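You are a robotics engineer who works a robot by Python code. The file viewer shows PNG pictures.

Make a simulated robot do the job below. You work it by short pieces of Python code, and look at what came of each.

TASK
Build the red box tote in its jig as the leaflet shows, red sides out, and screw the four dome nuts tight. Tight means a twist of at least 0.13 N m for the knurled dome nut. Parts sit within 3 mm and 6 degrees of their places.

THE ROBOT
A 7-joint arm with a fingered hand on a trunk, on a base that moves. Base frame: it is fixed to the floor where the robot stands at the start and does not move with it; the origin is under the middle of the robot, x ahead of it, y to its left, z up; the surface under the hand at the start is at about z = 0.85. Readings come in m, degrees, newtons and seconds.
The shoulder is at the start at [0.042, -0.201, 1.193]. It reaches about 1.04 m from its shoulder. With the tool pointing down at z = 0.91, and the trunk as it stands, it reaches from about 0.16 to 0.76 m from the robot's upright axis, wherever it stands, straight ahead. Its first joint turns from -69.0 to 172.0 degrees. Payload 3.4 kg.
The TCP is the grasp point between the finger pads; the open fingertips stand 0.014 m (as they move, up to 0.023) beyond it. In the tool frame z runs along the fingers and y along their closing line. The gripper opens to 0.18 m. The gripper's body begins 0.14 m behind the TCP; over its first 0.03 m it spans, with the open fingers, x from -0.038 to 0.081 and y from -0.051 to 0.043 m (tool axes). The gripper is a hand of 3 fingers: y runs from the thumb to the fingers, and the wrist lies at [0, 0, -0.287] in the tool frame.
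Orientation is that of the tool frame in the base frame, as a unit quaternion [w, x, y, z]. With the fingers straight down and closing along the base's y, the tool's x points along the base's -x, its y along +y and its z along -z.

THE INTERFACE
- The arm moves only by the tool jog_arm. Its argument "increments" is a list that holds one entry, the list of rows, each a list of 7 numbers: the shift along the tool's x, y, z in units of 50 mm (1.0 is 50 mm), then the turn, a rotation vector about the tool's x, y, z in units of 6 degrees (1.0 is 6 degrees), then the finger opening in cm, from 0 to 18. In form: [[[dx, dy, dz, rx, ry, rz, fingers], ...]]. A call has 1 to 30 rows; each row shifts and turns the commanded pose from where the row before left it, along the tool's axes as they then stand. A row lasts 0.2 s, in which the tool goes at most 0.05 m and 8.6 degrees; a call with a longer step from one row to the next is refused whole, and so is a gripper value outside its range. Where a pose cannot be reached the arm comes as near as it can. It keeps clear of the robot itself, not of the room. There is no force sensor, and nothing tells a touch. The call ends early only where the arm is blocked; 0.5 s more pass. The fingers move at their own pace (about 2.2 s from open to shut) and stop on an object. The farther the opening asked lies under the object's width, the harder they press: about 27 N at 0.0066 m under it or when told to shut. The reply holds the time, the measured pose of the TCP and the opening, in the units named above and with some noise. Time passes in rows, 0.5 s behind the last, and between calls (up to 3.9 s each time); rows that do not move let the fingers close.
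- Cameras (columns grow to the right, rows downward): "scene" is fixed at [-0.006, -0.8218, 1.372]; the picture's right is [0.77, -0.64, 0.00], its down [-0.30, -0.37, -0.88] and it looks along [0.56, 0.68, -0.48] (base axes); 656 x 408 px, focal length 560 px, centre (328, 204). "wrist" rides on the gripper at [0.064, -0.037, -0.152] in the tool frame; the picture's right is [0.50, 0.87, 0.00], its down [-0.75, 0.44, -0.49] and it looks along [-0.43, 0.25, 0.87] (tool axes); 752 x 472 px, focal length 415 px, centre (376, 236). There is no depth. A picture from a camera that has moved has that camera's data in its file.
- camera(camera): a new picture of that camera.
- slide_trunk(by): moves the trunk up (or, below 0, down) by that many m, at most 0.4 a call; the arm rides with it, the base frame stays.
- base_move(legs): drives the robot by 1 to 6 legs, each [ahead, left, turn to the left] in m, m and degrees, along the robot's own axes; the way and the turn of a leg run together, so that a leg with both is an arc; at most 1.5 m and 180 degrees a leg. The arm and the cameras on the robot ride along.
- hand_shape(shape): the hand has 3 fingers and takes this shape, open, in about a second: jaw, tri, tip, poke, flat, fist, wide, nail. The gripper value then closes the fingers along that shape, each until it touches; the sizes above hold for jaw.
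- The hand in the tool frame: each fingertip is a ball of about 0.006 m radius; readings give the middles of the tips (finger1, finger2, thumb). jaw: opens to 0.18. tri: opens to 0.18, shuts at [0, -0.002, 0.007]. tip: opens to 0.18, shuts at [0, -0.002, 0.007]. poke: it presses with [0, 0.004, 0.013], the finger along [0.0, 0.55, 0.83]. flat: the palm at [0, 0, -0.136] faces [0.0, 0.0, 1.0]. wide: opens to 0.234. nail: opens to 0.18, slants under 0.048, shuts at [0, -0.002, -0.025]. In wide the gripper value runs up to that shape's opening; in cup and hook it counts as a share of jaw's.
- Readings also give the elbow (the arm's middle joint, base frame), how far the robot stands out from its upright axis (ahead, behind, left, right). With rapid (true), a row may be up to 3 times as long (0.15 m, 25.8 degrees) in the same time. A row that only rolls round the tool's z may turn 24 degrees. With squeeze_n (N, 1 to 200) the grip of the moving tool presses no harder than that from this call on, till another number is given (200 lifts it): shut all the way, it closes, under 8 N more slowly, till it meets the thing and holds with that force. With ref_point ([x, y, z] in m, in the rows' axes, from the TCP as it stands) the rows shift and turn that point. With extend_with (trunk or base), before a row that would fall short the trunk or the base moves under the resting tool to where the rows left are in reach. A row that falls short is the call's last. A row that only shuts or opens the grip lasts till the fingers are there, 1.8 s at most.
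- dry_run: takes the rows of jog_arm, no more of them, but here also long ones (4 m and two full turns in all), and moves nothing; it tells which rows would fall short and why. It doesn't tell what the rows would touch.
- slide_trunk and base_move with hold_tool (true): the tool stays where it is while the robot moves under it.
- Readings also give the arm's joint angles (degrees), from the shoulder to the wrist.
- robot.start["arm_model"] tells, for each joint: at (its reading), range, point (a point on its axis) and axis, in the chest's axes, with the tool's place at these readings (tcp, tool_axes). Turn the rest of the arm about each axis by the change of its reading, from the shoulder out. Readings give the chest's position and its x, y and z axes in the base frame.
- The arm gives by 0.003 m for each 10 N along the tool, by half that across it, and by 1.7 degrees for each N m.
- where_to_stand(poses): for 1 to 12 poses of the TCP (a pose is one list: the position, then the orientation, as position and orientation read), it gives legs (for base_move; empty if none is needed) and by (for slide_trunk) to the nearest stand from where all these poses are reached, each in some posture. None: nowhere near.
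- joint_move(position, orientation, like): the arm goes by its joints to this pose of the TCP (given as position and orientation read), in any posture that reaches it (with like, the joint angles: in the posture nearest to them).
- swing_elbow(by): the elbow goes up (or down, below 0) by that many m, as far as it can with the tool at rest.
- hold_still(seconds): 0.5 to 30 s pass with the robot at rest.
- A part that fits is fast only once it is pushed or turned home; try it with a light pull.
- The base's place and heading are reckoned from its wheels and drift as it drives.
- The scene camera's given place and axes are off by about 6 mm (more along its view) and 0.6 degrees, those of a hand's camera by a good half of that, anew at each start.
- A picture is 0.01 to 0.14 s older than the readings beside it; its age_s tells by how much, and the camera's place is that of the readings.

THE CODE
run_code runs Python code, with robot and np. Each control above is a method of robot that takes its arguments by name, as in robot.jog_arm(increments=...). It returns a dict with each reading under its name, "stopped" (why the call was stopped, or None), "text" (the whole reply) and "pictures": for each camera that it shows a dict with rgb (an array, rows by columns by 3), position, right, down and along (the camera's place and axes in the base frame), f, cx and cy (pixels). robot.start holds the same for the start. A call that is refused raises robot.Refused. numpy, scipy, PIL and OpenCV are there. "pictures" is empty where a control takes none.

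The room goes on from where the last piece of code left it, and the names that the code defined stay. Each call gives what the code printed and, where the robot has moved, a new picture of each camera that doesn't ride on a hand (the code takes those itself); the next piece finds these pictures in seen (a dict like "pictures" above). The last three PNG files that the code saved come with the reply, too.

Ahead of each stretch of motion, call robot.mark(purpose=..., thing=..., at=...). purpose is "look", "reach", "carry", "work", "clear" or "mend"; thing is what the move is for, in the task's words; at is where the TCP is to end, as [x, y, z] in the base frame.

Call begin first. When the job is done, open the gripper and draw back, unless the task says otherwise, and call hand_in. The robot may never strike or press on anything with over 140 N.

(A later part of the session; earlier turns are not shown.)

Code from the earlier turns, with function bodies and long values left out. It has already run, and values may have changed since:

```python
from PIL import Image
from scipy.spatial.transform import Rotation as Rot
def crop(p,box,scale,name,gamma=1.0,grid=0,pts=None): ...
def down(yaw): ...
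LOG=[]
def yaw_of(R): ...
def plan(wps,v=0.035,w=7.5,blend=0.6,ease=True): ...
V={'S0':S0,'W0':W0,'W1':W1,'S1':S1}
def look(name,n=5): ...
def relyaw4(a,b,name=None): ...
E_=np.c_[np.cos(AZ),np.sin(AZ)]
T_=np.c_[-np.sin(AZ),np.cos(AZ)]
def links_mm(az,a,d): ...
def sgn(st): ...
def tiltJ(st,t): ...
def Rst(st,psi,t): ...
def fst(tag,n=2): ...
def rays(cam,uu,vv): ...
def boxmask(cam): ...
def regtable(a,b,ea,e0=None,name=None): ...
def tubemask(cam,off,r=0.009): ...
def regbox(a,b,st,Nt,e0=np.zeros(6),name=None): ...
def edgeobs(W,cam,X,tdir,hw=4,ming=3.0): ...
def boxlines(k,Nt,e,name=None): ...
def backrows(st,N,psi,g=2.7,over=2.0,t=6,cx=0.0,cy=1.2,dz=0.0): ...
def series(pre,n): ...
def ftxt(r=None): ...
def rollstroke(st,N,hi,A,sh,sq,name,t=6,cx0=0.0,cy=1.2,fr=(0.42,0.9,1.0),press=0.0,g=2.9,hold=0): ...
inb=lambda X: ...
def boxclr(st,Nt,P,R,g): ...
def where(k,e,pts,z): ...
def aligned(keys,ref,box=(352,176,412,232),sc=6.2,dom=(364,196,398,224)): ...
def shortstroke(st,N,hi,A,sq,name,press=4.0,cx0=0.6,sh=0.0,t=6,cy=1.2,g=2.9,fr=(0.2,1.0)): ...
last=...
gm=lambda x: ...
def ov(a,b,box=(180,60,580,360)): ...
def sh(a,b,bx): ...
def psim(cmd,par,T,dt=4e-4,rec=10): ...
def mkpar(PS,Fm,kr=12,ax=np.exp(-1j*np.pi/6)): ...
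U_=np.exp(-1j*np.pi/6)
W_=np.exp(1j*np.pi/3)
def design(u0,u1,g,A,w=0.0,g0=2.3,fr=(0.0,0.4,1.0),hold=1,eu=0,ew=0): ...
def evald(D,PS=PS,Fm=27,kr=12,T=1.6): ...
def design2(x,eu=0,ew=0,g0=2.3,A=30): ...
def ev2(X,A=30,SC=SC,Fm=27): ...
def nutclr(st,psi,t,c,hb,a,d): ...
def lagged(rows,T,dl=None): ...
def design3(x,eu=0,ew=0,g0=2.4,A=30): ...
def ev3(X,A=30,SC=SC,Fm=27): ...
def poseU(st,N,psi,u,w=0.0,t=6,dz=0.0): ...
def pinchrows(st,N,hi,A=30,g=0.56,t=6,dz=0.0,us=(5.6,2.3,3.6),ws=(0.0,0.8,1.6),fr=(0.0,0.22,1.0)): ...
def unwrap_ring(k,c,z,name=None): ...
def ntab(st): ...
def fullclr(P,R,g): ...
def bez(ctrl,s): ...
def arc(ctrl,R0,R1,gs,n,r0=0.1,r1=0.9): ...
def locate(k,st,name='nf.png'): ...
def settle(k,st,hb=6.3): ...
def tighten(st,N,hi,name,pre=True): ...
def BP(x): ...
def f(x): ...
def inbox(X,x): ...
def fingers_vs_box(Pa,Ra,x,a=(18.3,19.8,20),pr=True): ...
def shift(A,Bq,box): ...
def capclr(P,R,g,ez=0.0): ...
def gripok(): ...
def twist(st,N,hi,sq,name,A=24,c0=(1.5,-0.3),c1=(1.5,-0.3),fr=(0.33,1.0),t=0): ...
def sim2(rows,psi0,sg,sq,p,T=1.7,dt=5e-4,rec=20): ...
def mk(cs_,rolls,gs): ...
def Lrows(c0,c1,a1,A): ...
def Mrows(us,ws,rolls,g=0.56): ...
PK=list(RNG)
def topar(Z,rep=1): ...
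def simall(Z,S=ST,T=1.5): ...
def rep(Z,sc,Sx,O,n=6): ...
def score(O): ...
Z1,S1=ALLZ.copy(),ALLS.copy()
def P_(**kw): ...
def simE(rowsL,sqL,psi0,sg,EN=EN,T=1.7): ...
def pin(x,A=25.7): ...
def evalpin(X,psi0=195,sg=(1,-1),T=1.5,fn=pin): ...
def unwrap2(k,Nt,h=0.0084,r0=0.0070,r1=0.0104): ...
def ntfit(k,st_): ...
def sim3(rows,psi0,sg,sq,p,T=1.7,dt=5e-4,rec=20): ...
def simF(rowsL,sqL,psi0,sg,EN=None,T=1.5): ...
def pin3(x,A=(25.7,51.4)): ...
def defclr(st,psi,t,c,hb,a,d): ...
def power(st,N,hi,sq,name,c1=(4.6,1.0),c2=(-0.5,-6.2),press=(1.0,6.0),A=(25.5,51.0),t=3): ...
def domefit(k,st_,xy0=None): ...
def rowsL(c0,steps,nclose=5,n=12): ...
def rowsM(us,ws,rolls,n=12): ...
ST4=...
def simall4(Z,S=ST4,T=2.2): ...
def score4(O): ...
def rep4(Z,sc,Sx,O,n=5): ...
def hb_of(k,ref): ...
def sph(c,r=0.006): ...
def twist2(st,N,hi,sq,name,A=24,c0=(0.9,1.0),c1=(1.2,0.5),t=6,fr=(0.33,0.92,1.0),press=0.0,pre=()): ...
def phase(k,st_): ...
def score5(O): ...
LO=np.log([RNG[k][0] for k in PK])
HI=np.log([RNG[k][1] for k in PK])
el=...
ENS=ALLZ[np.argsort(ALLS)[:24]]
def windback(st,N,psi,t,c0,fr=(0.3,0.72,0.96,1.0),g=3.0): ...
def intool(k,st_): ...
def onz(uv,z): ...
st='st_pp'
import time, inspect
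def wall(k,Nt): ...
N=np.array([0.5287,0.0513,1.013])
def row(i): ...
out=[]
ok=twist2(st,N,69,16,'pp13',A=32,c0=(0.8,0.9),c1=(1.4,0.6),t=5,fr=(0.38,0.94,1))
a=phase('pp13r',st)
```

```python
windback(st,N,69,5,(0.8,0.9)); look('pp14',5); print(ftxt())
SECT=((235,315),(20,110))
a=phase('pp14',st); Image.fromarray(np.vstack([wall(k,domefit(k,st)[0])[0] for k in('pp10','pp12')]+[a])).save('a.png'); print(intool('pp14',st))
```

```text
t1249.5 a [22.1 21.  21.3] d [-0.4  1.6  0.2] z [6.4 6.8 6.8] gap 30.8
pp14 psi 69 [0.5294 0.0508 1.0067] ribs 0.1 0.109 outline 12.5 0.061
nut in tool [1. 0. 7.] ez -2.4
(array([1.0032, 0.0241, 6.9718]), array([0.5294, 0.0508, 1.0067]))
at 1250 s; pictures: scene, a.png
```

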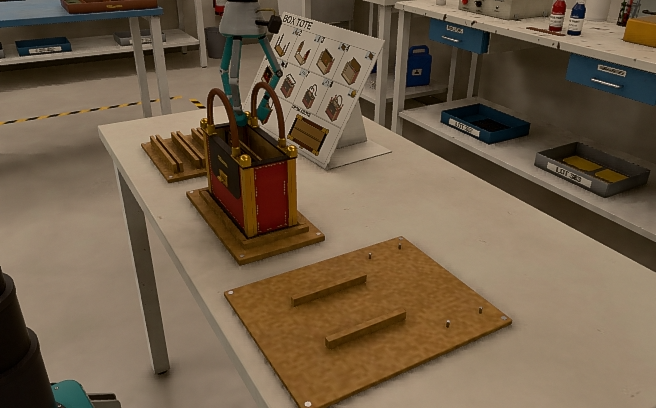

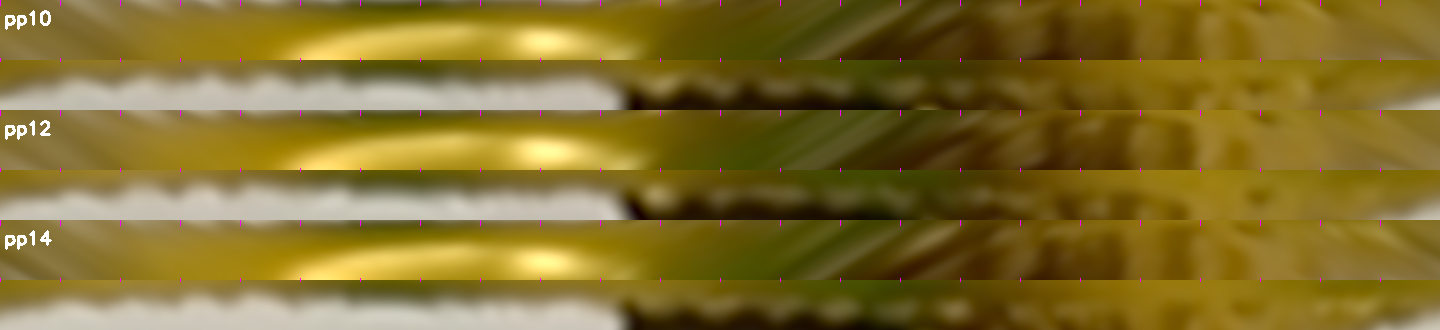

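```python
print(list(last.keys()))
def rerr(i):
    P,R,g,r=LOG[i]; q=r['orientation']; Rm=Rot.from_quat([q[1],q[2],q[3],q[0]]).as_matrix()
    return np.degrees(Rot.from_matrix(R.T@Rm).as_rotvec()), R.T@(np.array(r['position'])-P)*1000
jk=[k for k in last if 'joint' in k][0]
for i in list(range(358,452)):
    P,R,g,r=LOG[i]; ft=np.array(r['fingertips'])*1000; d=(ft[:,:2]*T_).sum(1); e,p=rerr(i)
    print(i,'psi%.0f g%.1f'%(yaw_of(R)%360,g),'sum%.1f'%d.sum(),'e',e.round(2),'p',p.round(1),'j7',r[jk][6],'j5',r[jk][4])
```

```text
['stopped', 'text', 'clock', 'position', 'orientation', 'finger_gap', 'shape', 'fingertips', 'joint angles', 'elbow', "joints allow a turn about the tool's z of", 'trunk travel left (down, up)', 'robot x, y, heading', 'stands out', 'chest position', 'chest axes', 'pictures']
358 psi134 g0.0 sum-1.4 e [ 0.26  0.02 -0.1 ] p [ 1.3 -1.5  2.7] j7 -0.6 j5 -86.6
359 psi124 g0.0 sum-1.3 e [ 0.2  -0.11 -0.31] p [ 0.8 -1.4  2.4] j7 9.3 j5 -86.5
360 psi114 g0.0 sum-2.0 e [ 0.1  -0.06 -0.5 ] p [ 0.6 -1.6  2.5] j7 19.0 j5 -86.5
361 psi104 g0.0 sum0.8 e [ 0.16  0.02 -0.22] p [-0.1 -1.5  2.5] j7 29.5 j5 -85.9
362 psi94 g0.0 sum-2.1 e [ 0.    0.   -0.21] p [-0.8 -2.4  2.6] j7 39.6 j5 -85.8
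363 psi84 g0.0 sum-4.1 e [-0.17 -0.15 -0.57] p [ 0.2 -0.6  2.8] j7 49.0 j5 -85.8
364 psi84 g3.0 sum-1.3 e [-0.01 -0.16 -0.49] p [-1.4 -0.7  3.2] j7 49.1 j5 -85.8
365 psi134 g3.0 sum-1.3 e [ 0.    0.   -0.31] p [-0.7 -0.1  1.6] j7 -0.9 j5 -85.9
366 psi84 g0.0 sum-0.8 e [-0.09 -0.08  0.  ] p [-0.2 -0.3  2.6] j7 49.4 j5 -85.8
367 psi84 g3.0 sum1.3 e [-0.09 -0.08  0.  ] p [-1.7 -1.1  1.3] j7 49.3 j5 -85.7
368 psi84 g2.7 sum-1.0 e [ 0.07 -0.25 -0.41] p [ 0.1 -1.2  3.3] j7 48.8 j5 -85.3
369 psi84 g2.7 sum0.0 e [-0.01 -0.16 -0.41] p [-2.3 -2.3  2.8] j7 49.0 j5 -85.8
370 psi84 g2.7 sum0.6 e [ 0.08 -0.09 -0.41] p [-0.3 -2.4  2.7] j7 48.8 j5 -85.5
371 psi84 g2.7 sum-0.9 e [ 0.    0.   -0.25] p [-0.2 -1.9  2.6] j7 49.0 j5 -86.3
372 psi84 g0.0 sum-1.2 e [ 0.09  0.08 -0.32] p [ 0.3 -1.   3.2] j7 49.2 j5 -85.7
373 psi84 g3.0 sum-0.2 e [ 0.01  0.16 -0.57] p [-1.2 -3.2  1.5] j7 49.1 j5 -85.7
374 psi84 g2.7 sum0.3 e [-0.16  0.01 -0.25] p [-1.5 -2.7  1.9] j7 49.3 j5 -85.8
375 psi84 g2.7 sum0.6 e [ 0.01  0.16 -0.09] p [-0.6 -1.4  3. ] j7 49.2 j5 -85.4
376 psi84 g0.0 sum-1.0 e [-0.15  0.17 -0.16] p [ 0.5 -1.1  2.5] j7 49.3 j5 -85.3
377 psi84 g2.9 sum1.1 e [-0.07  0.25 -0.25] p [-1.6 -1.5  0.6] j7 49.2 j5 -85.3
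378 psi84 g0.0 sum-1.7 e [-0.15  0.17 -0.32] p [ 0.1 -1.4  2.6] j7 49.1 j5 -86.0
379 psi84 g2.9 sum-0.7 e [-0.15  0.17 -0.41] p [-1.  -2.6  1.7] j7 49.1 j5 -85.9
380 psi84 g0.0 sum-0.2 e [ 0.08 -0.09 -0.16] p [ 0.6 -2.1  1. ] j7 49.1 j5 -85.6
381 psi84 g2.9 sum-0.5 e [-0.09 -0.08 -0.32] p [ 0.4 -1.7  1.1] j7 49.0 j5 -85.6
382 psi84 g0.0 sum-1.6 e [0.01 0.16 0.  ] p [-0.6 -1.6  1.9] j7 49.4 j5 -86.6
383 psi84 g2.9 sum1.5 e [ 0.01  0.16 -0.16] p [-2.1 -1.8  2.3] j7 49.5 j5 -86.6
384 psi84 g0.0 sum-1.9 e [-0.08  0.09 -0.32] p [ 0.9 -1.8  2.7] j7 49.4 j5 -86.5
385 psi84 g2.9 sum0.2 e [-0.08  0.09 -0.16] p [-1.4 -2.5  1.7] j7 49.4 j5 -86.4
386 psi100 g0.0 sum0.3 e [ 0.06  0.25 -0.39] p [ 0.5 -1.6  2.4] j7 33.5 j5 -87.0
387 psi100 g3.0 sum0.3 e [ 0.06  0.25 -0.39] p [ 0.3 -1.1  2. ] j7 33.5 j5 -86.9
388 psi100 g0.0 sum-4.1 e [ 0.    0.   -0.14] p [ 0.6 -1.1  2.9] j7 33.6 j5 -87.0
389 psi100 g3.0 sum-2.3 e [ 0.01 -0.16 -0.14] p [-2.1 -1.8  1.3] j7 33.6 j5 -86.8
390 psi100 g0.0 sum-7.4 e [ 0.18 -0.15 -0.07] p [ 1.9 -3.5  1.9] j7 33.2 j5 -87.0
391 psi100 g3.0 sum-1.7 e [ 0.18 -0.15 -0.07] p [ 0.7 -2.3  2. ] j7 33.4 j5 -86.9
392 psi100 g0.0 sum-9.5 e [ 0.32  0.03 -0.39] p [ 0.5 -2.1  2.1] j7 33.3 j5 -86.5
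393 psi100 g3.0 sum-2.8 e [ 0.25 -0.06 -0.39] p [-0.  -1.7  1.3] j7 33.4 j5 -86.5
394 psi100 g0.0 sum-8.2 e [-0.26  0.22 -0.3 ] p [-1.  -1.1  2.1] j7 33.5 j5 -87.6
395 psi100 g3.0 sum-1.4 e [-0.26  0.22 -0.23] p [-0.4 -1.6  2.2] j7 33.6 j5 -87.5
396 psi135 g0.0 sum0.9 e [-0.15 -0.06 -0.33] p [ 0.6 -1.1  3.1] j7 -1.6 j5 -87.4
397 psi124 g0.0 sum-1.8 e [-0.09  0.31 -0.31] p [ 1.9 -1.8  3. ] j7 9.9 j5 -87.8
398 psi113 g0.0 sum-4.4 e [ 0.03  0.25 -0.41] p [ 1.2 -1.7  2.6] j7 20.9 j5 -87.4
399 psi102 g0.0 sum-3.3 e [-0.02  0.16 -0.66] p [ 1.1 -0.8  2.2] j7 31.8 j5 -87.4
400 psi91 g0.0 sum6.3 e [-0.    0.16 -0.3 ] p [ 2.3 -2.3  1.5] j7 43.0 j5 -87.4
401 psi100 g2.9 sum-0.5 e [ 0.    0.   -0.23] p [-0.4 -1.2  1.7] j7 33.4 j5 -87.3
402 psi254 g2.9 sum0.8 e [ 0.08 -0.13  0.03] p [1.6 1.2 1.2] j7 -121.7 j5 -89.0
403 psi254 g2.9 sum0.8 e [ 0.01 -0.04  0.03] p [0.7 2.3 0.3] j7 -121.5 j5 -90.3
404 psi254 g0.0 sum1.1 e [ 0.08 -0.13  0.03] p [0.5 1.9 0.9] j7 -121.4 j5 -90.4
405 psi248 g0.0 sum-1.5 e [-0.08  0.17 -0.21] p [ 1.7  1.  -2. ] j7 -115.6 j5 -90.8
406 psi240 g0.0 sum-4.4 e [-0.24  0.1  -0.22] p [ 0.2  1.5 -0.7] j7 -107.6 j5 -90.8
407 psi231 g0.0 sum-4.3 e [-0.06 -0.24 -0.39] p [ 3.6  1.  -1.3] j7 -98.5 j5 -90.8
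408 psi223 g0.0 sum16.9 e [-0.43 -0.16 -0.39] p [-2.3  2.3 -0.7] j7 -90.4 j5 -91.3
409 psi223 g2.9 sum19.8 e [-0.41  0.09 -0.28] p [1.5 0.6 0.2] j7 -90.3 j5 -90.8
410 psi223 g2.9 sum0.1 e [-0.41  0.09 -0.28] p [1.6 0.6 0.1] j7 -90.5 j5 -90.8
411 psi254 g2.9 sum0.6 e [ 0.01 -0.18 -0.39] p [0.9 1.1 1.4] j7 -121.8 j5 -90.3
412 psi218 g0.0 sum-8.8 e [-0.06  0.06  0.  ] p [ 2.4  1.2 -0.6] j7 -85.6 j5 -90.5
413 psi218 g2.9 sum-0.7 e [-0.02 -0.05 -0.1 ] p [2.7 0.2 1.2] j7 -85.7 j5 -90.6
414 psi255 g2.9 sum-1.2 e [-0.05 -0.22 -0.2 ] p [0.5 1.7 2. ] j7 -122.6 j5 -90.7
415 psi209 g0.0 sum2.6 e [-0.02 -0.02 -0.1 ] p [ 1.3 -2.   1.5] j7 -76.5 j5 -91.2
416 psi209 g2.9 sum-6.1 e [-0.11  0.32 -0.14] p [ 1.7 -3.5 -3.4] j7 -76.8 j5 -91.0
417 psi209 g2.9 sum-0.9 e [-0.27  0.52 -0.15] p [ 1.  -2.3 -2.6] j7 -73.8 j5 -92.3
418 psi249 g2.9 sum-0.1 e [-0.2  -0.19 -0.05] p [2.  1.4 2. ] j7 -116.6 j5 -91.6
419 psi234 g0.0 sum-6.7 e [-0.27  0.01 -0.38] p [ 1.1  0.2 -1.7] j7 -102.3 j5 -91.8
420 psi249 g2.9 sum0.4 e [-0.18 -0.17 -0.53] p [0.2 1.1 1.5] j7 -117.3 j5 -91.8
421 psi225 g0.0 sum-4.0 e [ 0.3   0.11 -0.1 ] p [1.1 1.9 2.5] j7 -93.3 j5 -91.5
422 psi225 g2.9 sum0.4 e [0.25 0.21 0.05] p [0.7 0.6 2.4] j7 -93.3 j5 -91.6
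423 psi255 g2.5 sum1.6 e [-0.1   0.03 -0.28] p [0.5 0.6 1.5] j7 -124.5 j5 -91.5
424 psi225 g0.6 sum-5.5 e [-0.2   0.15 -0.38] p [0.6 0.9 2.6] j7 -93.7 j5 -92.1
425 psi225 g2.7 sum-0.8 e [-0.31  0.1  -0.24] p [2.1 0.7 1.1] j7 -93.5 j5 -92.1
426 psi236 g2.7 sum-0.6 e [-0.01  0.02 -0.26] p [0.5 1.5 0.8] j7 -116.8 j5 -84.4
427 psi206 g0.6 sum7.3 e [-0.16  0.37 -0.17] p [ 2.1 -0.2 -0.3] j7 -85.5 j5 -84.7
428 psi206 g2.7 sum-1.7 e [ 0.26  0.12 -0.05] p [ 1.5 -0.1  0.7] j7 -85.9 j5 -84.5
429 psi206 g2.7 sum-2.8 e [-0.16  0.37 -0.17] p [ 1.1 -0.2  0.8] j7 -82.5 j5 -85.1
430 psi242 g3.0 sum-0.1 e [-0.16  0.04 -0.1 ] p [1.  2.  1.1] j7 -116.5 j5 -90.9
431 psi218 g0.0 sum13.1 e [-0.29 -0.22 -0.17] p [-1.1  2.   2.2] j7 -92.3 j5 -90.0
432 psi168 g3.0 sum-0.6 e [-0.18 -0.12 -0.17] p [ 0.9 -1.2  2.4] j7 -5.5 j5 -90.8
433 psi168 g3.0 sum-0.6 e [-0.05 -0.02 -0.16] p [ 0.9 -2.5  0.4] j7 -5.2 j5 -93.2
434 psi144 g0.0 sum-4.2 e [-0.03  0.41 -0.32] p [ 1.6 -0.4  2.3] j7 18.7 j5 -93.9
435 psi144 g3.0 sum-1.2 e [-0.03  0.41 -0.29] p [ 0.9 -0.5  3.6] j7 18.8 j5 -94.0
436 psi169 g3.0 sum-1.3 e [ 0.02  0.25 -0.3 ] p [ 1.3 -0.4  3.1] j7 -6.3 j5 -93.4
437 psi198 g3.0 sum-1.3 e [ 0.04  0.19 -0.3 ] p [1.4 0.  3.6] j7 -37.7 j5 -91.7
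438 psi147 g0.0 sum-7.2 e [ 0.31  0.46 -0.47] p [-2.2 -7.1 -1.6] j7 12.7 j5 -92.3
439 psi170 g3.0 sum0.2 e [ 0.02  0.14 -0.13] p [ 0.1 -0.8  0.2] j7 -10.0 j5 -89.8
440 psi168 g3.0 sum0.2 e [ 0.08  0.09 -0.26] p [ 1.  -0.9  2.1] j7 -5.6 j5 -93.5
441 psi144 g0.0 sum-7.4 e [-0.1   0.2  -0.29] p [ 0.7 -1.1  2.4] j7 18.6 j5 -93.4
442 psi144 g3.0 sum-1.1 e [-0.07  0.3  -0.07] p [ 1.6 -1.1  1.2] j7 18.8 j5 -93.4
443 psi176 g3.0 sum0.1 e [-0.12  0.01 -0.22] p [ 0.4 -0.   1.2] j7 -15.0 j5 -92.3
444 psi144 g0.0 sum-10.7 e [ 0.09  0.24 -0.32] p [ 0.2 -2.1  2.9] j7 17.1 j5 -92.4
445 psi144 g3.0 sum-1.1 e [ 0.09  0.24 -0.32] p [ 0.4 -1.4  0.2] j7 17.2 j5 -92.3
446 psi69 g3.0 sum-1.1 e [ 0.08  0.25 -0.28] p [-1.4  0.7  0.5] j7 74.5 j5 -86.9
447 psi37 g0.0 sum-3.9 e [ 0.1  -0.07  0.13] p [-1.2  0.2  1.9] j7 106.9 j5 -86.9
448 psi37 g3.0 sum-1.8 e [ 0.22 -0.03 -0.11] p [-1.6  0.5  2.2] j7 106.8 j5 -86.8
449 psi69 g3.0 sum0.5 e [ 0.11 -0.01 -0.03] p [-1.5  0.   1.7] j7 74.7 j5 -87.3
450 psi37 g0.0 sum-8.5 e [-0.1   0.23 -0.38] p [-0.4 -0.1  1.5] j7 106.1 j5 -86.3
451 psi37 g3.0 sum-0.9 e [-0.1   0.23 -0.38] p [-2.3  1.1  0.7] j7 106.2 j5 -86.3
at 1250 s; pictures: none, as the robot has not moved
```

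```python
import types
fs=[k for k,v in globals().items() if isinstance(v,types.FunctionType)]
print(fs)
print(robot.start.keys())
print(last['text'])
```

```text
['least_squares', 'snap', 'crop', 'ray', 'proj', 'onz', 'tri', 'fk', 'chest', 'q2R', 'R2q', 'Rz', 'down', 'ik', 'gaussian_filter1d', 'pose_of', 'yaw_of', 'plan', 'torows', 'show', 'run', 'dry', 'go', 'look', 'camR', 'tool_of', 'dot', 'add', 'mkcam', 'rv', 'wcam', 'BA', 'seg', 'scam', 'tips', 'cmd_pose', 'silres', 'segs', 'actual', 'gm', 'map_coordinates', 'edgepts', 'linedist', 'fitbody', 'toJ', 'fromJ', 'rep', 'moveobj', 'pnp', 'setJ', 'f', 'landmarks', 'onx', 'ont', 'tcam', 'frame_fit', 'P_', 'ffit', 'B', 'from_holes', 'tz', 'Rx', 'ring', 't2', 'sgn', 'onplaneJx', 'arch', 'archfit', 'X0', 'feat', 'tube_pts', 'archp', 'XW', 'handle_fit', 'intool', 'hoff', 'hview', 'hview2', 'hview3', 'nut_pts', 'gold', 'sil', 'onfinger', 'tri2', 'sil2', 'dmf', 'nutfit', 'topv', 'fingerpts', 'clr', 'nut_from_marks', 'pnp2', 'ortho', 'track', 'relocate', 'nview', 'roll', 'gaussian_filter', 'shift', 'strokes', 'featset', 'dome3d', 'ratchet', 'ov', 'enh', 'ftp', 'orth', 'sharp', 'stat', 'samp', 'yawimg', 'autofeat', 'bodypts', 'boxd', 'allclr', 'pathclr', 'nutloc', 'dots', 'studpts', 'descent', 'logft', 'batch', 'nutoff', 'nutfit0', 'tighten', 'gstate', 'hp', 'nutmarks', 'relfit', 'boxpose', 'fromJ_arr', 'B0', 'swing', 'dt', 'leanpts', 'cage', 'studfrom', 'turn_to', 'back_to', 'gs_old', 'campose', 'rimwrap', 'tstroke', 'cstroke', 'release_test', 'imgmotion', 'nut_c', 'centre_to', 'alldots', 'relyaw', 'ret_look', 'still', 'posefit', 'subedge', 'fitnut', 'tile', 'mstroke', 'nutuv', 'domefit', 'teeth', 'phases', 'descent2', 'stile', 'quick', 'ringphase', 'short', 'tq', 'ringphase2', 'relyaw2', 'rbatch', 'tq2', 'aligned', 'samephase',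 'zoomrow', 'spline_filter', 'domefit2', 'bandphase', 'bands', 'bgmotion', 'descent3', 'rb2', 'film', 'c_uv', 'tq3', 'aligned2', 'Raxis', 'Jp', 'tiltR', 'padpts', 'finger_mm', 'nut_sdf', 'env_sdf', 'pose_pick', 'evalpick', 'pinchpose', 'evalpinch', 'calD', 'padcheck', 'evalF', 'Fpose', 'tilted', 'pathF', 'padclr', 'calF', 'nutR', 'fitheld', 'heldlow', 'edge_u', 'line_v', 'dz4', 'run4', 'relyaw3', 'gapfit', 'tq4', 'corner_sdf', 'rubmap', 'handmask', 'relyaw4', 'simstroke', 'row', 'links_mm', 'handle_pts', 'handclr', 'tcp_for', 'fstate', 'goto_open', 'windfilm', 'ed', 'support', 'tiltJ', 'Rst', 'handclr2', 'loaded', 'fn', 'outdir', 'poseN', 'swingpath', 'fst', 'strip', 'cmdcam', 'rays', 'boxmask', 'regtable', 'tubemask', 'regbox', 'gaussian_gradient_magnitude', 'edgeobs', 'boxlines', 'backrows', 'series', 'ftxt', 'rollstroke', 'BP', 'inb', 'boxclr', 'where', 'shortstroke', 'sh', 'psim', 'lagged', 'mkpar', 'design', 'evald', 'design2', 'ev2', 'nutclr', 'design3', 'ev3', 'poseU', 'pinchrows', 'unwrap_ring', 'ntab', 'fullclr', 'bez', 'arc', 'locate', 'settle', 'inbox', 'fingers_vs_box', 'capclr', 'gripok', 'twist', 'sim2', 'mk', 'Lrows', 'Mrows', 'topar', 'simall', 'score', 'simE', 'pin', 'evalpin', 'unwrap2', 'ntfit', 'sim3', 'simF', 'pin3', 'defclr', 'power', 'wall', 'sim4', 'rowsL', 'rowsM', 'simall4', 'score4', 'rep4', 'hb_of', 'sph', 'twist2', 'phase', 'score5', 'windback', 'rerr']
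dict_keys(['stopped', 'text', 'clock', 'position', 'orientation', 'finger_gap', 'shape', 'fingertips', 'joint angles', 'elbow', 'trunk travel left (down, up)', 'robot x, y, heading', 'stands out', 'chest position', 'chest axes', 'pictures', 'arm_model'])
clock: 1249.5
position: [0.5317, 0.0529, 1.0187]
orientation: [-0.044, -0.567, 0.823, -0.004]
finger_gap: 0.0308
shape: jaw
fingertips: [[0.0193, 0.0107, 0.0064], [-0.019, 0.0091, 0.0068], [0.0002, -0.0213, 0.0068]]
joint angles: [92.8, 37.3, -95.3, 91.7, -87.2, 91.0, 75.0]
elbow: [0.3691, -0.2332, 1.3261]
joints allow a turn about the tool's z of: [100.0, -240.0]
trunk travel left (down, up): [-0.423, 0.12]
robot x, y, heading: [0.0182, 0.1757, -0.1]
stands out: [0.635, 0.271, 0.264, 0.489]
chest position: [0.026, 0.1718, 1.3176]
chest axes: [[0.9999, -0.0028, -0.012], [0.0028, 1.0, 0.0038], [0.0119, -0.0039, 0.9999]]
at 1250 s; pictures: none, as the robot has not moved
```

```python
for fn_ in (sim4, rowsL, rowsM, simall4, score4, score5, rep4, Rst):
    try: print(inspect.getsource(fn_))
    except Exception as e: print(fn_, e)
import os; print(os.cpu_count())
try:
    import numba; print('numba')
except Exception as e: print(e)
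```

```text
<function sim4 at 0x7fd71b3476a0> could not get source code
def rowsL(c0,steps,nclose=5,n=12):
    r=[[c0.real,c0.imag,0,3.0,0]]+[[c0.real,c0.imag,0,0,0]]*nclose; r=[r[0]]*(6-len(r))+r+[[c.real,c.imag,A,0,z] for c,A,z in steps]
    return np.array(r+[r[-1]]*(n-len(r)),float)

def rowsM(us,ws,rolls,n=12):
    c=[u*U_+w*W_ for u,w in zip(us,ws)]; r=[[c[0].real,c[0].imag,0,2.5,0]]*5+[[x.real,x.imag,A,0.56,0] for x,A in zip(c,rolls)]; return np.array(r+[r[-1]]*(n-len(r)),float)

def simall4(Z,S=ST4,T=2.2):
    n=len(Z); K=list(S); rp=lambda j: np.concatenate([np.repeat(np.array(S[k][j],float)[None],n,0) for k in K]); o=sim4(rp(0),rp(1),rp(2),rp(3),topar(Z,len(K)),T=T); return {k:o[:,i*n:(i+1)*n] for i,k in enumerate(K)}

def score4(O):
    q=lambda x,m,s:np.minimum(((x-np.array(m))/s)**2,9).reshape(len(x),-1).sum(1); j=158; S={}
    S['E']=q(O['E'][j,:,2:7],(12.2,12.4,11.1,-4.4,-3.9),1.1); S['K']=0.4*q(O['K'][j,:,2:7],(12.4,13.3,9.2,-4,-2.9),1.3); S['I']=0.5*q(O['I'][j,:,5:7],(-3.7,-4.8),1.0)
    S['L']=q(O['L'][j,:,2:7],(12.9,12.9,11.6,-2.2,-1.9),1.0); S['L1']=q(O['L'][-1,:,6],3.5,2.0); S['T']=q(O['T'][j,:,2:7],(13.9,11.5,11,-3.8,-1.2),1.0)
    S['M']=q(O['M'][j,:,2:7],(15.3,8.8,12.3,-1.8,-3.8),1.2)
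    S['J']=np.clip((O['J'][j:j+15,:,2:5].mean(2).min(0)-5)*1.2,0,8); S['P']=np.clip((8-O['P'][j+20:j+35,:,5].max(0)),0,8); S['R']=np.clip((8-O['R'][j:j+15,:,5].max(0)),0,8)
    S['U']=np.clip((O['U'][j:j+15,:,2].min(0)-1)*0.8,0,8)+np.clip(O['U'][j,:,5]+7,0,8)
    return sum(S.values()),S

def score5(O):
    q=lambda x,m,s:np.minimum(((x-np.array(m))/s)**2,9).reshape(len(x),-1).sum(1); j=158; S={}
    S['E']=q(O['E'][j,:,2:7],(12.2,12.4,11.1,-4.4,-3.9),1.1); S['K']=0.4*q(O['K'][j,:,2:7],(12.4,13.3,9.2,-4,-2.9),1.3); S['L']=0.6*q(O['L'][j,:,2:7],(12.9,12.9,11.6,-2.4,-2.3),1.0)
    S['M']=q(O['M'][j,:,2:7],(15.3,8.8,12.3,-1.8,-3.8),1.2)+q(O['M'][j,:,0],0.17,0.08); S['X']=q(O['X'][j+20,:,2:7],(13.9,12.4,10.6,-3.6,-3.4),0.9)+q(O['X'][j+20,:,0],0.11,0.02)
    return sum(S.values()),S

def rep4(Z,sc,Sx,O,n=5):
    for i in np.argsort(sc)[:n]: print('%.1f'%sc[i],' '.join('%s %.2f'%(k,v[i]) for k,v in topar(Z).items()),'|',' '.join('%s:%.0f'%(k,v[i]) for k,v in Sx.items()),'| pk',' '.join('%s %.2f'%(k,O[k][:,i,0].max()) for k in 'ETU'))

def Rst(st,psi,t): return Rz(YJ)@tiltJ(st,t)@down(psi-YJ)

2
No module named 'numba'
at 1250 s; pictures: none, as the robot has not moved
```

```python
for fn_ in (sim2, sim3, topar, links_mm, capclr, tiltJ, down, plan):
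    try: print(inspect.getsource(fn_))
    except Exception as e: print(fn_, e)
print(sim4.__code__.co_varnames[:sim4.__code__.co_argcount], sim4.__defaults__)
print(ST4.keys())
import shutil; print(shutil.which('gcc'), shutil.which('cc'))
```

```text
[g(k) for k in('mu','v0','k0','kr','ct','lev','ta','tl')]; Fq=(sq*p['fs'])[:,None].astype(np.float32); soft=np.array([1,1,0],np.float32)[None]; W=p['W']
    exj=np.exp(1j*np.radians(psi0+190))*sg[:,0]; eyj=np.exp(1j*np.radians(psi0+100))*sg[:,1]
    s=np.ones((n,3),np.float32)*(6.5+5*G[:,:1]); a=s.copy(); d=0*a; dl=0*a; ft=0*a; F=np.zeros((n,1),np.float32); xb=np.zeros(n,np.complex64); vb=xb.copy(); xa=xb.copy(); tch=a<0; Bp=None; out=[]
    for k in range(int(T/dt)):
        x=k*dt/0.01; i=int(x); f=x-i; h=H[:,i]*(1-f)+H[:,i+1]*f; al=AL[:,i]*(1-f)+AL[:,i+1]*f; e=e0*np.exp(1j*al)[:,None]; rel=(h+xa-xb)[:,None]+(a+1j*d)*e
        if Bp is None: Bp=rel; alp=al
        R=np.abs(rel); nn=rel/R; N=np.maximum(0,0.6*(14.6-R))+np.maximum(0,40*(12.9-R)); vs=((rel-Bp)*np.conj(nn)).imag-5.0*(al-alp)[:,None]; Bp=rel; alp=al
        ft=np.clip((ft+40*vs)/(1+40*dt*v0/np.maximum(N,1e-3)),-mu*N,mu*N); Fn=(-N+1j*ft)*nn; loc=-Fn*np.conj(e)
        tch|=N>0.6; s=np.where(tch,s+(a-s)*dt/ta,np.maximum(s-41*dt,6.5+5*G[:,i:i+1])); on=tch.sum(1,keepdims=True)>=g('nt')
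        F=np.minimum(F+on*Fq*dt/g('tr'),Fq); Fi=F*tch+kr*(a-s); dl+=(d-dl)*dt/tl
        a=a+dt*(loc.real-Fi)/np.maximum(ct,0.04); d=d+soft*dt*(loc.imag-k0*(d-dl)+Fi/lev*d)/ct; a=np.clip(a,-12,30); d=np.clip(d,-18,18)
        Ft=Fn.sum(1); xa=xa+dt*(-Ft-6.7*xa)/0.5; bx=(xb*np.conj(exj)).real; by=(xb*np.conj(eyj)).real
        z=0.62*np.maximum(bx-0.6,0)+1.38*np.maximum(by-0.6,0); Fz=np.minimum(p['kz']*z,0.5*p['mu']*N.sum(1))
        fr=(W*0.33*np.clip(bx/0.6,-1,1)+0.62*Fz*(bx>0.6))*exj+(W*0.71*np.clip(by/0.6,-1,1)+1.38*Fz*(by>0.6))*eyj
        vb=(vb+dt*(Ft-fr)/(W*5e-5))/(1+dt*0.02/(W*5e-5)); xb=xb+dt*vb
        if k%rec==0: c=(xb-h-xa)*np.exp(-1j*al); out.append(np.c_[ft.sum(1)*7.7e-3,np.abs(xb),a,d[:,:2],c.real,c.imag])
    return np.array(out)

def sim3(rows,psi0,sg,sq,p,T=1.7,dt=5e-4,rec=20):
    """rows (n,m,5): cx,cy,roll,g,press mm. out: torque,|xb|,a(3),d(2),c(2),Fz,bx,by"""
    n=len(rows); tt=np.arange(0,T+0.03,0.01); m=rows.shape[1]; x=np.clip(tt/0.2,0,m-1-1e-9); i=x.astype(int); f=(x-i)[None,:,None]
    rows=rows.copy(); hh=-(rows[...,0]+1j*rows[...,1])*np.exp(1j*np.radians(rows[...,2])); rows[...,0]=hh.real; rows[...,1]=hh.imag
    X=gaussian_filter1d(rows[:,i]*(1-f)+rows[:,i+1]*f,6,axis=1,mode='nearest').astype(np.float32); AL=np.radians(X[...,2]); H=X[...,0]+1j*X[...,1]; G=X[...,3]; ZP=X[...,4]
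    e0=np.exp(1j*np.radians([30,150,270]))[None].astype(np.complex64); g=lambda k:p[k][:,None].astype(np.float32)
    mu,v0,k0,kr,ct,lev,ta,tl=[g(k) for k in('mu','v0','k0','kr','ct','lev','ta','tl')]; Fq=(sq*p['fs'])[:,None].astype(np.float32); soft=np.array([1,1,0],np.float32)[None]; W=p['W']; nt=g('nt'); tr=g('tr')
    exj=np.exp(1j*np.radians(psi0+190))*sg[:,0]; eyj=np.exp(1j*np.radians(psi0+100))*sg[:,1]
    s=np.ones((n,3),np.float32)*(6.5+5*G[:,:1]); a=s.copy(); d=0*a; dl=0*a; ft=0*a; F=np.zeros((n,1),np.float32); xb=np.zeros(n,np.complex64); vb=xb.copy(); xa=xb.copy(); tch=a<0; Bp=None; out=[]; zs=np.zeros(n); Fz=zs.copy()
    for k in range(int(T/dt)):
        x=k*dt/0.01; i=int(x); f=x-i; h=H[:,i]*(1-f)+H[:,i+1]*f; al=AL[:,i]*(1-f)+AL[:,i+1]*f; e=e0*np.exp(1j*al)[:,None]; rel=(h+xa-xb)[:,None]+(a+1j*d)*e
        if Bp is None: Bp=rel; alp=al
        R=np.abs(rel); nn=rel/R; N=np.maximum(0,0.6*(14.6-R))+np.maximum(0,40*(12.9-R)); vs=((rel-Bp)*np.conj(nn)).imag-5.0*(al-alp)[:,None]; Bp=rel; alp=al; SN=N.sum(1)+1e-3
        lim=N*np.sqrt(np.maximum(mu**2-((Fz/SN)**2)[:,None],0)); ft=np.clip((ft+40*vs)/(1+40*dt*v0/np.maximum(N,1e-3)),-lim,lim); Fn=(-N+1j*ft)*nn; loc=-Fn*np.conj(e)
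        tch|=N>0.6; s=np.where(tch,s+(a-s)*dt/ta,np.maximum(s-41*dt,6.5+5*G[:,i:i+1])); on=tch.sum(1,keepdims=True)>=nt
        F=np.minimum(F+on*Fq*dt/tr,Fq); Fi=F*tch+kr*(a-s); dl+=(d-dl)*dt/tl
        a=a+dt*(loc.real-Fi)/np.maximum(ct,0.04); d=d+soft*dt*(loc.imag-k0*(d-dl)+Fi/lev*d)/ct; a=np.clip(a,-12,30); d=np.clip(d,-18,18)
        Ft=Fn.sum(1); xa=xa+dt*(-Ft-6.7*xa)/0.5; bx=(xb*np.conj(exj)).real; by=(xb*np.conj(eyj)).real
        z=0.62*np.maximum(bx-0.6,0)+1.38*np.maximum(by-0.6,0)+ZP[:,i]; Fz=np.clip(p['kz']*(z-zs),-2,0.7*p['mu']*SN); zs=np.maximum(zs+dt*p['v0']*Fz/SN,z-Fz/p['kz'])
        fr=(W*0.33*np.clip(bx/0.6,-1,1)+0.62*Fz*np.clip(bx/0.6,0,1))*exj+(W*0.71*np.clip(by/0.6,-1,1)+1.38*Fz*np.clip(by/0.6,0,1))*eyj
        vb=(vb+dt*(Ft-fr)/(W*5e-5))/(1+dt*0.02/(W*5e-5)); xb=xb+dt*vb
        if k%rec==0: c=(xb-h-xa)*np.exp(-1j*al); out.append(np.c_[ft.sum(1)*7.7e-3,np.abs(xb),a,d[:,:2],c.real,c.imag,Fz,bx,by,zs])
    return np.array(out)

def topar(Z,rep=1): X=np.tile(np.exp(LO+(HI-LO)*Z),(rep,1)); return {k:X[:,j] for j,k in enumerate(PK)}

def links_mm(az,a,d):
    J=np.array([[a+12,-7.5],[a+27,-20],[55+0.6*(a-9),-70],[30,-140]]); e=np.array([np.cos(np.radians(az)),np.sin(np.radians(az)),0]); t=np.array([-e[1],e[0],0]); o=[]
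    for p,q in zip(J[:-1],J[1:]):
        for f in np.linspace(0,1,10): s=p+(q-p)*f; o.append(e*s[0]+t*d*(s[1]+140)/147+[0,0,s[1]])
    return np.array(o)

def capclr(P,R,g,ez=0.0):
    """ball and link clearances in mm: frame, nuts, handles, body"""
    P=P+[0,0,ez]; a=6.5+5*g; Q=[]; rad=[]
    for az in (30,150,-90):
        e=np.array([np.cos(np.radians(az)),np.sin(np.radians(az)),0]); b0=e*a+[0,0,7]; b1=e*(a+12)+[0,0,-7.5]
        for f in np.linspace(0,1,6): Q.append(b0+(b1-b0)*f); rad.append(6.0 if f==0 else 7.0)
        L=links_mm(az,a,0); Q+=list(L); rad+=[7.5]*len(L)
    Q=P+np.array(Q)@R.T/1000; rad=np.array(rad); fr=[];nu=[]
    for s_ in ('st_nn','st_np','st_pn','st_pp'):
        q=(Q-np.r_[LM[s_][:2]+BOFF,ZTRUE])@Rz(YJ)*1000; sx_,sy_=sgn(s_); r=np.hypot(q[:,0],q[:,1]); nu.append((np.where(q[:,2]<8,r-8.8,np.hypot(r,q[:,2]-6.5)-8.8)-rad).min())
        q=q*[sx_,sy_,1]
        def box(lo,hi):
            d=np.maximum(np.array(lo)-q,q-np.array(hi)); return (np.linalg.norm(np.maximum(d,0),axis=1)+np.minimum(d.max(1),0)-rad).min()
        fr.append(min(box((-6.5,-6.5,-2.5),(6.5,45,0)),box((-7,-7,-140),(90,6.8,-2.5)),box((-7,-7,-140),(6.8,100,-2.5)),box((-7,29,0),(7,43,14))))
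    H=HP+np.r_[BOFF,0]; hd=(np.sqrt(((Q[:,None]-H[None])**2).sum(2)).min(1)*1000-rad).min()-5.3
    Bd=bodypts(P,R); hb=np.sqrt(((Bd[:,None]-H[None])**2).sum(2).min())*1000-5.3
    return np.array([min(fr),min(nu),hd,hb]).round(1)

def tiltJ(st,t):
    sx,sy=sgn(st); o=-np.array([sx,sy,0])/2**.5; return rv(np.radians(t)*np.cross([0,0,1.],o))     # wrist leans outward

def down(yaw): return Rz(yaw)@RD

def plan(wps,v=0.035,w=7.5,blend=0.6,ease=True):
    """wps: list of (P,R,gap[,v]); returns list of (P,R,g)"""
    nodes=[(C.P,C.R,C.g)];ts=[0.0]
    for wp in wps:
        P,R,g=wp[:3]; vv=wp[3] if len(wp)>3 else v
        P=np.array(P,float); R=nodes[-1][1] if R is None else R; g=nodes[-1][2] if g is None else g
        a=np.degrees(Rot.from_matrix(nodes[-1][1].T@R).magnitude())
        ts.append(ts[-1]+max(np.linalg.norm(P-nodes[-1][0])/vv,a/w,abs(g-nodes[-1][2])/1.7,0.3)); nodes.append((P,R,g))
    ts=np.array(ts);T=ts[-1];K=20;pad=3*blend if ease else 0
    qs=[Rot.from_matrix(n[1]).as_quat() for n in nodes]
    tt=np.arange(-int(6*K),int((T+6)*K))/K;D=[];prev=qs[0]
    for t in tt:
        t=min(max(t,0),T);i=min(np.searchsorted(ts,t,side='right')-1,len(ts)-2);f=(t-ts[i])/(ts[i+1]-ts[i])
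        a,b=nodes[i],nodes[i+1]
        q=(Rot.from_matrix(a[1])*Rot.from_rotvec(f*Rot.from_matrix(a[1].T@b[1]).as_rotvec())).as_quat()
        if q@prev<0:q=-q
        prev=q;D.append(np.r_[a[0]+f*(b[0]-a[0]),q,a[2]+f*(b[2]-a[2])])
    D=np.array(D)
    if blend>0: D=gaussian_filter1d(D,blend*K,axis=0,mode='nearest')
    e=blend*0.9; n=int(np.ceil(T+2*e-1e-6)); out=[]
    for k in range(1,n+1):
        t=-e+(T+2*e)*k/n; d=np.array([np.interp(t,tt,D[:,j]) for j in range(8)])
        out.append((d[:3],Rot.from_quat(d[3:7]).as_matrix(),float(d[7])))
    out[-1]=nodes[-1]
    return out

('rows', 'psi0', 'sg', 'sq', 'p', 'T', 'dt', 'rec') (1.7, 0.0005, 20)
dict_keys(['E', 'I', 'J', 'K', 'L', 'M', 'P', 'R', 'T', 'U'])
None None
at 1250 s; pictures: none, as the robot has not moved
```

```python
print(PK, np.exp(LO).round(3), np.exp(HI).round(3))
for k,v in list(globals().items()):
    if isinstance(v,np.ndarray) and v.ndim==2 and v.shape[1]==len(PK) and v.min()>=0 and v.max()<=1: print(k,v.shape)
for k,v in ST4.items(): print(k, v[1], v[2], v[3], np.round(v[0][4:10],1).tolist())
print(U_,W_)
import dis
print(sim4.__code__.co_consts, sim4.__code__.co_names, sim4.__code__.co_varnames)
```

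```text
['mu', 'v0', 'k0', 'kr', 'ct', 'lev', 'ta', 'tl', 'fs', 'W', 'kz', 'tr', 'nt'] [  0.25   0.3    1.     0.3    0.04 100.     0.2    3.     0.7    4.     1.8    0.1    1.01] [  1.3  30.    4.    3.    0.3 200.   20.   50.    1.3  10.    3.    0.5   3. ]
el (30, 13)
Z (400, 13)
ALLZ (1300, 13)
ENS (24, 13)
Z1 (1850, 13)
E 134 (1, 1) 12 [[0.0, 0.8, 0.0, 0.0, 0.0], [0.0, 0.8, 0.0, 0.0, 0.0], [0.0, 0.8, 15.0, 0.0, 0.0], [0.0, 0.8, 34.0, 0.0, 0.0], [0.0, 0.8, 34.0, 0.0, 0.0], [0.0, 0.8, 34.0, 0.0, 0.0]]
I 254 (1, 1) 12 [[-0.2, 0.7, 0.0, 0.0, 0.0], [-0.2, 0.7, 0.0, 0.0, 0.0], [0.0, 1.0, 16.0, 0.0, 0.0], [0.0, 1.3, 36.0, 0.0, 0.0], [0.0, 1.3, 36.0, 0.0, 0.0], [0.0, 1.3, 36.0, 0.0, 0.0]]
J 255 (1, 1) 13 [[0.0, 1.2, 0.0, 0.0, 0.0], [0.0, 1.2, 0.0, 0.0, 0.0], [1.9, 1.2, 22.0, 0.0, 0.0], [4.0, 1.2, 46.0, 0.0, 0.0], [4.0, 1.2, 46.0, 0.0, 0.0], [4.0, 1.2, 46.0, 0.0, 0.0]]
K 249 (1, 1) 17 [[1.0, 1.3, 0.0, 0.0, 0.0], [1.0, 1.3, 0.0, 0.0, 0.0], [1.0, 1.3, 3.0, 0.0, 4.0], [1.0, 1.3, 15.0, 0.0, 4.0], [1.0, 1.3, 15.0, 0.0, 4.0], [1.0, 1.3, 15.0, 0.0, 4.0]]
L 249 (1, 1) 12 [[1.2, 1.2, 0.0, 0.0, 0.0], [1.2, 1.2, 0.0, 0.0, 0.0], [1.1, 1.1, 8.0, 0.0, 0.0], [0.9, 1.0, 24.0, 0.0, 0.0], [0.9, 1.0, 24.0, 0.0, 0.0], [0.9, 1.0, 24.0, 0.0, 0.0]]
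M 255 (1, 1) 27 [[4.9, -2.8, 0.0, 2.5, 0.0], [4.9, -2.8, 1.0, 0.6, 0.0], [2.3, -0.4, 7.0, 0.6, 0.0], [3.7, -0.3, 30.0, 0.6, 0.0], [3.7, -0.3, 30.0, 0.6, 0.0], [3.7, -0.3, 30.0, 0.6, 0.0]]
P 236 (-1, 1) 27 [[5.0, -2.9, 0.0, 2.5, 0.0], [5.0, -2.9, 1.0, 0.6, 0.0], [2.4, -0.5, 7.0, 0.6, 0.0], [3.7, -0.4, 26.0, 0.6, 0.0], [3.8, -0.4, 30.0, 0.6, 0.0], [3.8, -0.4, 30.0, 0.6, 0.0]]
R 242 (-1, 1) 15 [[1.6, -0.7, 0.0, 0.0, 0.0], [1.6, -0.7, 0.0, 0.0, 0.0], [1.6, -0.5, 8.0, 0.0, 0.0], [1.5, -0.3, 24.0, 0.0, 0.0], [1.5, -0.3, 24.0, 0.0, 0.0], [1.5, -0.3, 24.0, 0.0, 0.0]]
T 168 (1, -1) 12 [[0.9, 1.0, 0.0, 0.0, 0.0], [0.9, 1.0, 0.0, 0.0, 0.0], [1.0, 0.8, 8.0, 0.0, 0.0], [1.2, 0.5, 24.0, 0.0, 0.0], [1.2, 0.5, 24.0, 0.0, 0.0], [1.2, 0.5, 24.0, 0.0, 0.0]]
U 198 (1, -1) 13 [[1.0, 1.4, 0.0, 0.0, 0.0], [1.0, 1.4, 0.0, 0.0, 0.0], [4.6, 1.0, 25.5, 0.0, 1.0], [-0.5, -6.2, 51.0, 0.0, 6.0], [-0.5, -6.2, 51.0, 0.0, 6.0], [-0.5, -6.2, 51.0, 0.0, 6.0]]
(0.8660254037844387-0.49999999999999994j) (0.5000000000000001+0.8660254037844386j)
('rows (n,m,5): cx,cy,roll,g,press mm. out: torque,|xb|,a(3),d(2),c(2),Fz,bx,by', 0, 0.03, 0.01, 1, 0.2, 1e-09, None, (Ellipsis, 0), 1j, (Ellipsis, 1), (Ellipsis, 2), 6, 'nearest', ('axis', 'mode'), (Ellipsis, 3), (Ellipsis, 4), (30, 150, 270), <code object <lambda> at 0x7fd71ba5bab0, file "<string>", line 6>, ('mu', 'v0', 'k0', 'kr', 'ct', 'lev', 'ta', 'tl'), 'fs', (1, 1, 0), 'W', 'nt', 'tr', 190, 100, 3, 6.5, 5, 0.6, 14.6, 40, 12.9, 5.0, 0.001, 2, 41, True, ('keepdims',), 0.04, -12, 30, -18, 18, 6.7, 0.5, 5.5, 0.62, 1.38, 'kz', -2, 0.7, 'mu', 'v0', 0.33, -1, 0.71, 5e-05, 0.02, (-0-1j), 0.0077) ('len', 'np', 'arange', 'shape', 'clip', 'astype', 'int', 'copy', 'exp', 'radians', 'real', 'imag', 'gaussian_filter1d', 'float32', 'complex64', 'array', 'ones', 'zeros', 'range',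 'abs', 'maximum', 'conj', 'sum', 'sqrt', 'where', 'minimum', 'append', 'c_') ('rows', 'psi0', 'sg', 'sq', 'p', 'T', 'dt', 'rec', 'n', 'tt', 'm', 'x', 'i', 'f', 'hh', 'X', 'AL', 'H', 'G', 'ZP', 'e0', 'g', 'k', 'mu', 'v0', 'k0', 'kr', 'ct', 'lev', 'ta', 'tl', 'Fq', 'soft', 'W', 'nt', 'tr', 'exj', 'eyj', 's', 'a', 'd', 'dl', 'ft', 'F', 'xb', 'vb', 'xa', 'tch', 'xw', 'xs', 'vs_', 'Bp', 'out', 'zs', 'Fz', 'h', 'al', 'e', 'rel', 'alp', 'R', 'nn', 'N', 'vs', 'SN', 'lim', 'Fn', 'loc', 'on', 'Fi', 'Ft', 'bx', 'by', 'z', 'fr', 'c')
at 1250 s; pictures: none, as the robot has not moved
```

```python
t0=time.time()
def rowsT(c0,c1,A,fr=(0.38,0.94,1),press=0): return rowsL(c0,[(c0+(c1-c0)*f,A*f,press*min(1,2*f)) for f in fr])
ST6={k:ST4[k] for k in 'EIJKLMPRU'}
ST6['X']=(rowsT(0.9+1j,1.2+.5j,24,(0.33,0.92,1)),168,(1,-1),12)
ST6['Y']=(rowsT(0.8+.8j,2+.3j,32),176,(1,-1),16)
ST6['Z']=(rowsT(0.3+1.3j,1.2+0.0j,32),69,(-1,-1),16)
print(sgn('st_nn'),sgn('st_np'),sgn('st_pp'),sgn('st_pn'))
def score6(O):
    q=lambda x,m,s:np.minimum(((x-np.array(m))/s)**2,9).reshape(len(x),-1).sum(1); j=158; S={}
    S['E']=q(O['E'][j,:,2:7],(12.2,12.4,11.1,-4.4,-3.9),1.1); S['K']=0.4*q(O['K'][j,:,2:7],(12.4,13.3,9.2,-4,-2.9),1.3); S['L']=0.6*q(O['L'][j,:,2:7],(12.9,12.9,11.6,-2.4,-2.3),1.0)
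    S['I']=0.5*q(O['I'][j,:,5:7],(-3.7,-4.8),1.0)
    S['M']=q(O['M'][j,:,2:7],(15.3,8.8,12.3,-1.8,-3.8),1.2); S['X']=q(O['X'][j+20,:,2:7],(13.9,12.4,10.6,-3.6,-3.4),0.9)
    S['Y']=q(O['Y'][j+20,:,2:7],(13.4,10.2,11.6,-5.3,-4.4),0.9); S['Z']=q(O['Z'][j+20,:,2:7],(13.1,10.7,12.3,-4,-4.4),0.9)
    S['J']=np.clip((O['J'][j:j+15,:,2:5].mean(2).min(0)-5)*1.2,0,6); S['P']=np.clip((O['P'][j+20:j+35,:,2:5].mean(2).min(0)-5)*1.2,0,6); S['R']=np.clip((O['R'][j:j+15,:,2:5].mean(2).min(0)-5)*1.2,0,6); S['U']=np.clip((O['U'][j:j+15,:,2:5].mean(2).min(0)-5)*1.2,0,6)
    return sum(S.values()),S
Zc=np.vstack([ENS,el,Z1[-150:]]); O=simall4(Zc,ST6,T=2.2); sc,Sx=score6(O)
for i in np.argsort(sc)[:10]: print(i,'%.1f'%sc[i],' '.join('%s %.2f'%(k,v[i]) for k,v in topar(Zc).items()),'|',' '.join('%s:%.0f'%(k,v[i]) for k,v in Sx.items()),'| pk',' '.join('%s %.2f/%.2f'%(k,O[k][:,i,0].max(),O[k][178,i,0]) for k in 'XYMU'))
print(time.time()-t0)
```

```text
(1, 1) (1, -1) (-1, -1) (-1, 1)
60 38.3 mu 0.44 v0 1.44 k0 2.16 kr 2.05 ct 0.16 lev 138.94 ta 0.46 tl 31.72 fs 1.08 W 9.27 kz 1.81 tr 0.50 nt 2.25 | E:1 K:4 L:2 I:0 M:1 X:2 Y:1 Z:2 J:6 P:6 R:6 U:6 | pk X 0.12/0.10 Y 0.14/0.11 M 0.14/0.04 U 0.16/0.06
42 38.8 mu 0.33 v0 0.57 k0 2.27 kr 1.36 ct 0.23 lev 118.39 ta 8.58 tl 22.03 fs 1.06 W 7.57 kz 2.32 tr 0.15 nt 1.59 | E:1 K:3 L:3 I:0 M:1 X:2 Y:1 Z:2 J:6 P:6 R:6 U:6 | pk X 0.12/0.10 Y 0.14/0.10 M 0.19/0.09 U 0.15/0.06
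39 38.9 mu 0.44 v0 0.53 k0 2.05 kr 1.59 ct 0.20 lev 133.29 ta 2.58 tl 9.77 fs 0.93 W 7.71 kz 2.65 tr 0.18 nt 2.21 | E:1 K:4 L:3 I:0 M:1 X:3 Y:1 Z:2 J:6 P:6 R:6 U:6 | pk X 0.12/0.10 Y 0.15/0.11 M 0.18/0.08 U 0.17/0.07
49 38.9 mu 0.37 v0 0.92 k0 2.02 kr 1.54 ct 0.28 lev 158.73 ta 17.33 tl 23.03 fs 0.86 W 5.48 kz 2.86 tr 0.10 nt 2.07 | E:1 K:3 L:4 I:0 M:1 X:3 Y:1 Z:2 J:6 P:6 R:6 U:6 | pk X 0.12/0.09 Y 0.14/0.09 M 0.19/0.07 U 0.15/0.07
21 39.0 mu 0.49 v0 0.85 k0 2.34 kr 2.66 ct 0.23 lev 142.67 ta 10.21 tl 3.00 fs 0.75 W 7.03 kz 2.95 tr 0.29 nt 2.76 | E:1 K:3 L:3 I:0 M:1 X:2 Y:2 Z:3 J:6 P:6 R:6 U:6 | pk X 0.13/0.10 Y 0.16/0.11 M 0.18/0.10 U 0.17/0.09
87 39.1 mu 0.45 v0 1.60 k0 2.04 kr 2.13 ct 0.11 lev 132.80 ta 0.47 tl 43.15 fs 1.00 W 9.34 kz 1.92 tr 0.45 nt 2.45 | E:1 K:4 L:2 I:0 M:2 X:3 Y:1 Z:2 J:6 P:6 R:6 U:6 | pk X 0.11/0.09 Y 0.13/0.11 M 0.15/0.06 U 0.15/0.05
18 39.1 mu 0.55 v0 0.63 k0 2.53 kr 2.72 ct 0.27 lev 117.08 ta 7.37 tl 5.57 fs 0.72 W 7.75 kz 3.00 tr 0.23 nt 3.00 | E:1 K:3 L:3 I:0 M:1 X:2 Y:2 Z:2 J:6 P:6 R:6 U:6 | pk X 0.16/0.13 Y 0.19/0.14 M 0.22/0.13 U 0.20/0.11
19 39.1 mu 0.50 v0 0.42 k0 2.50 kr 2.45 ct 0.24 lev 103.37 ta 6.52 tl 3.00 fs 0.79 W 5.14 kz 2.98 tr 0.28 nt 2.95 | E:1 K:3 L:3 I:0 M:1 X:2 Y:2 Z:2 J:6 P:6 R:6 U:6 | pk X 0.14/0.11 Y 0.17/0.12 M 0.19/0.10 U 0.18/0.09
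38 39.2 mu 0.48 v0 0.33 k0 2.10 kr 2.68 ct 0.22 lev 116.35 ta 8.43 tl 4.21 fs 0.79 W 6.89 kz 2.96 tr 0.39 nt 2.88 | E:1 K:3 L:3 I:0 M:2 X:2 Y:2 Z:2 J:6 P:6 R:6 U:6 | pk X 0.13/0.10 Y 0.15/0.10 M 0.15/0.08 U 0.17/0.09
13 39.2 mu 0.51 v0 0.34 k0 2.53 kr 2.97 ct 0.26 lev 118.52 ta 6.22 tl 4.70 fs 0.82 W 6.60 kz 3.00 tr 0.28 nt 3.00 | E:1 K:3 L:3 I:0 M:1 X:2 Y:2 Z:3 J:6 P:6 R:6 U:6 | pk X 0.15/0.12 Y 0.18/0.13 M 0.21/0.12 U 0.19/0.10
16.83909511566162
at 1250 s; pictures: none, as the robot has not moved
```

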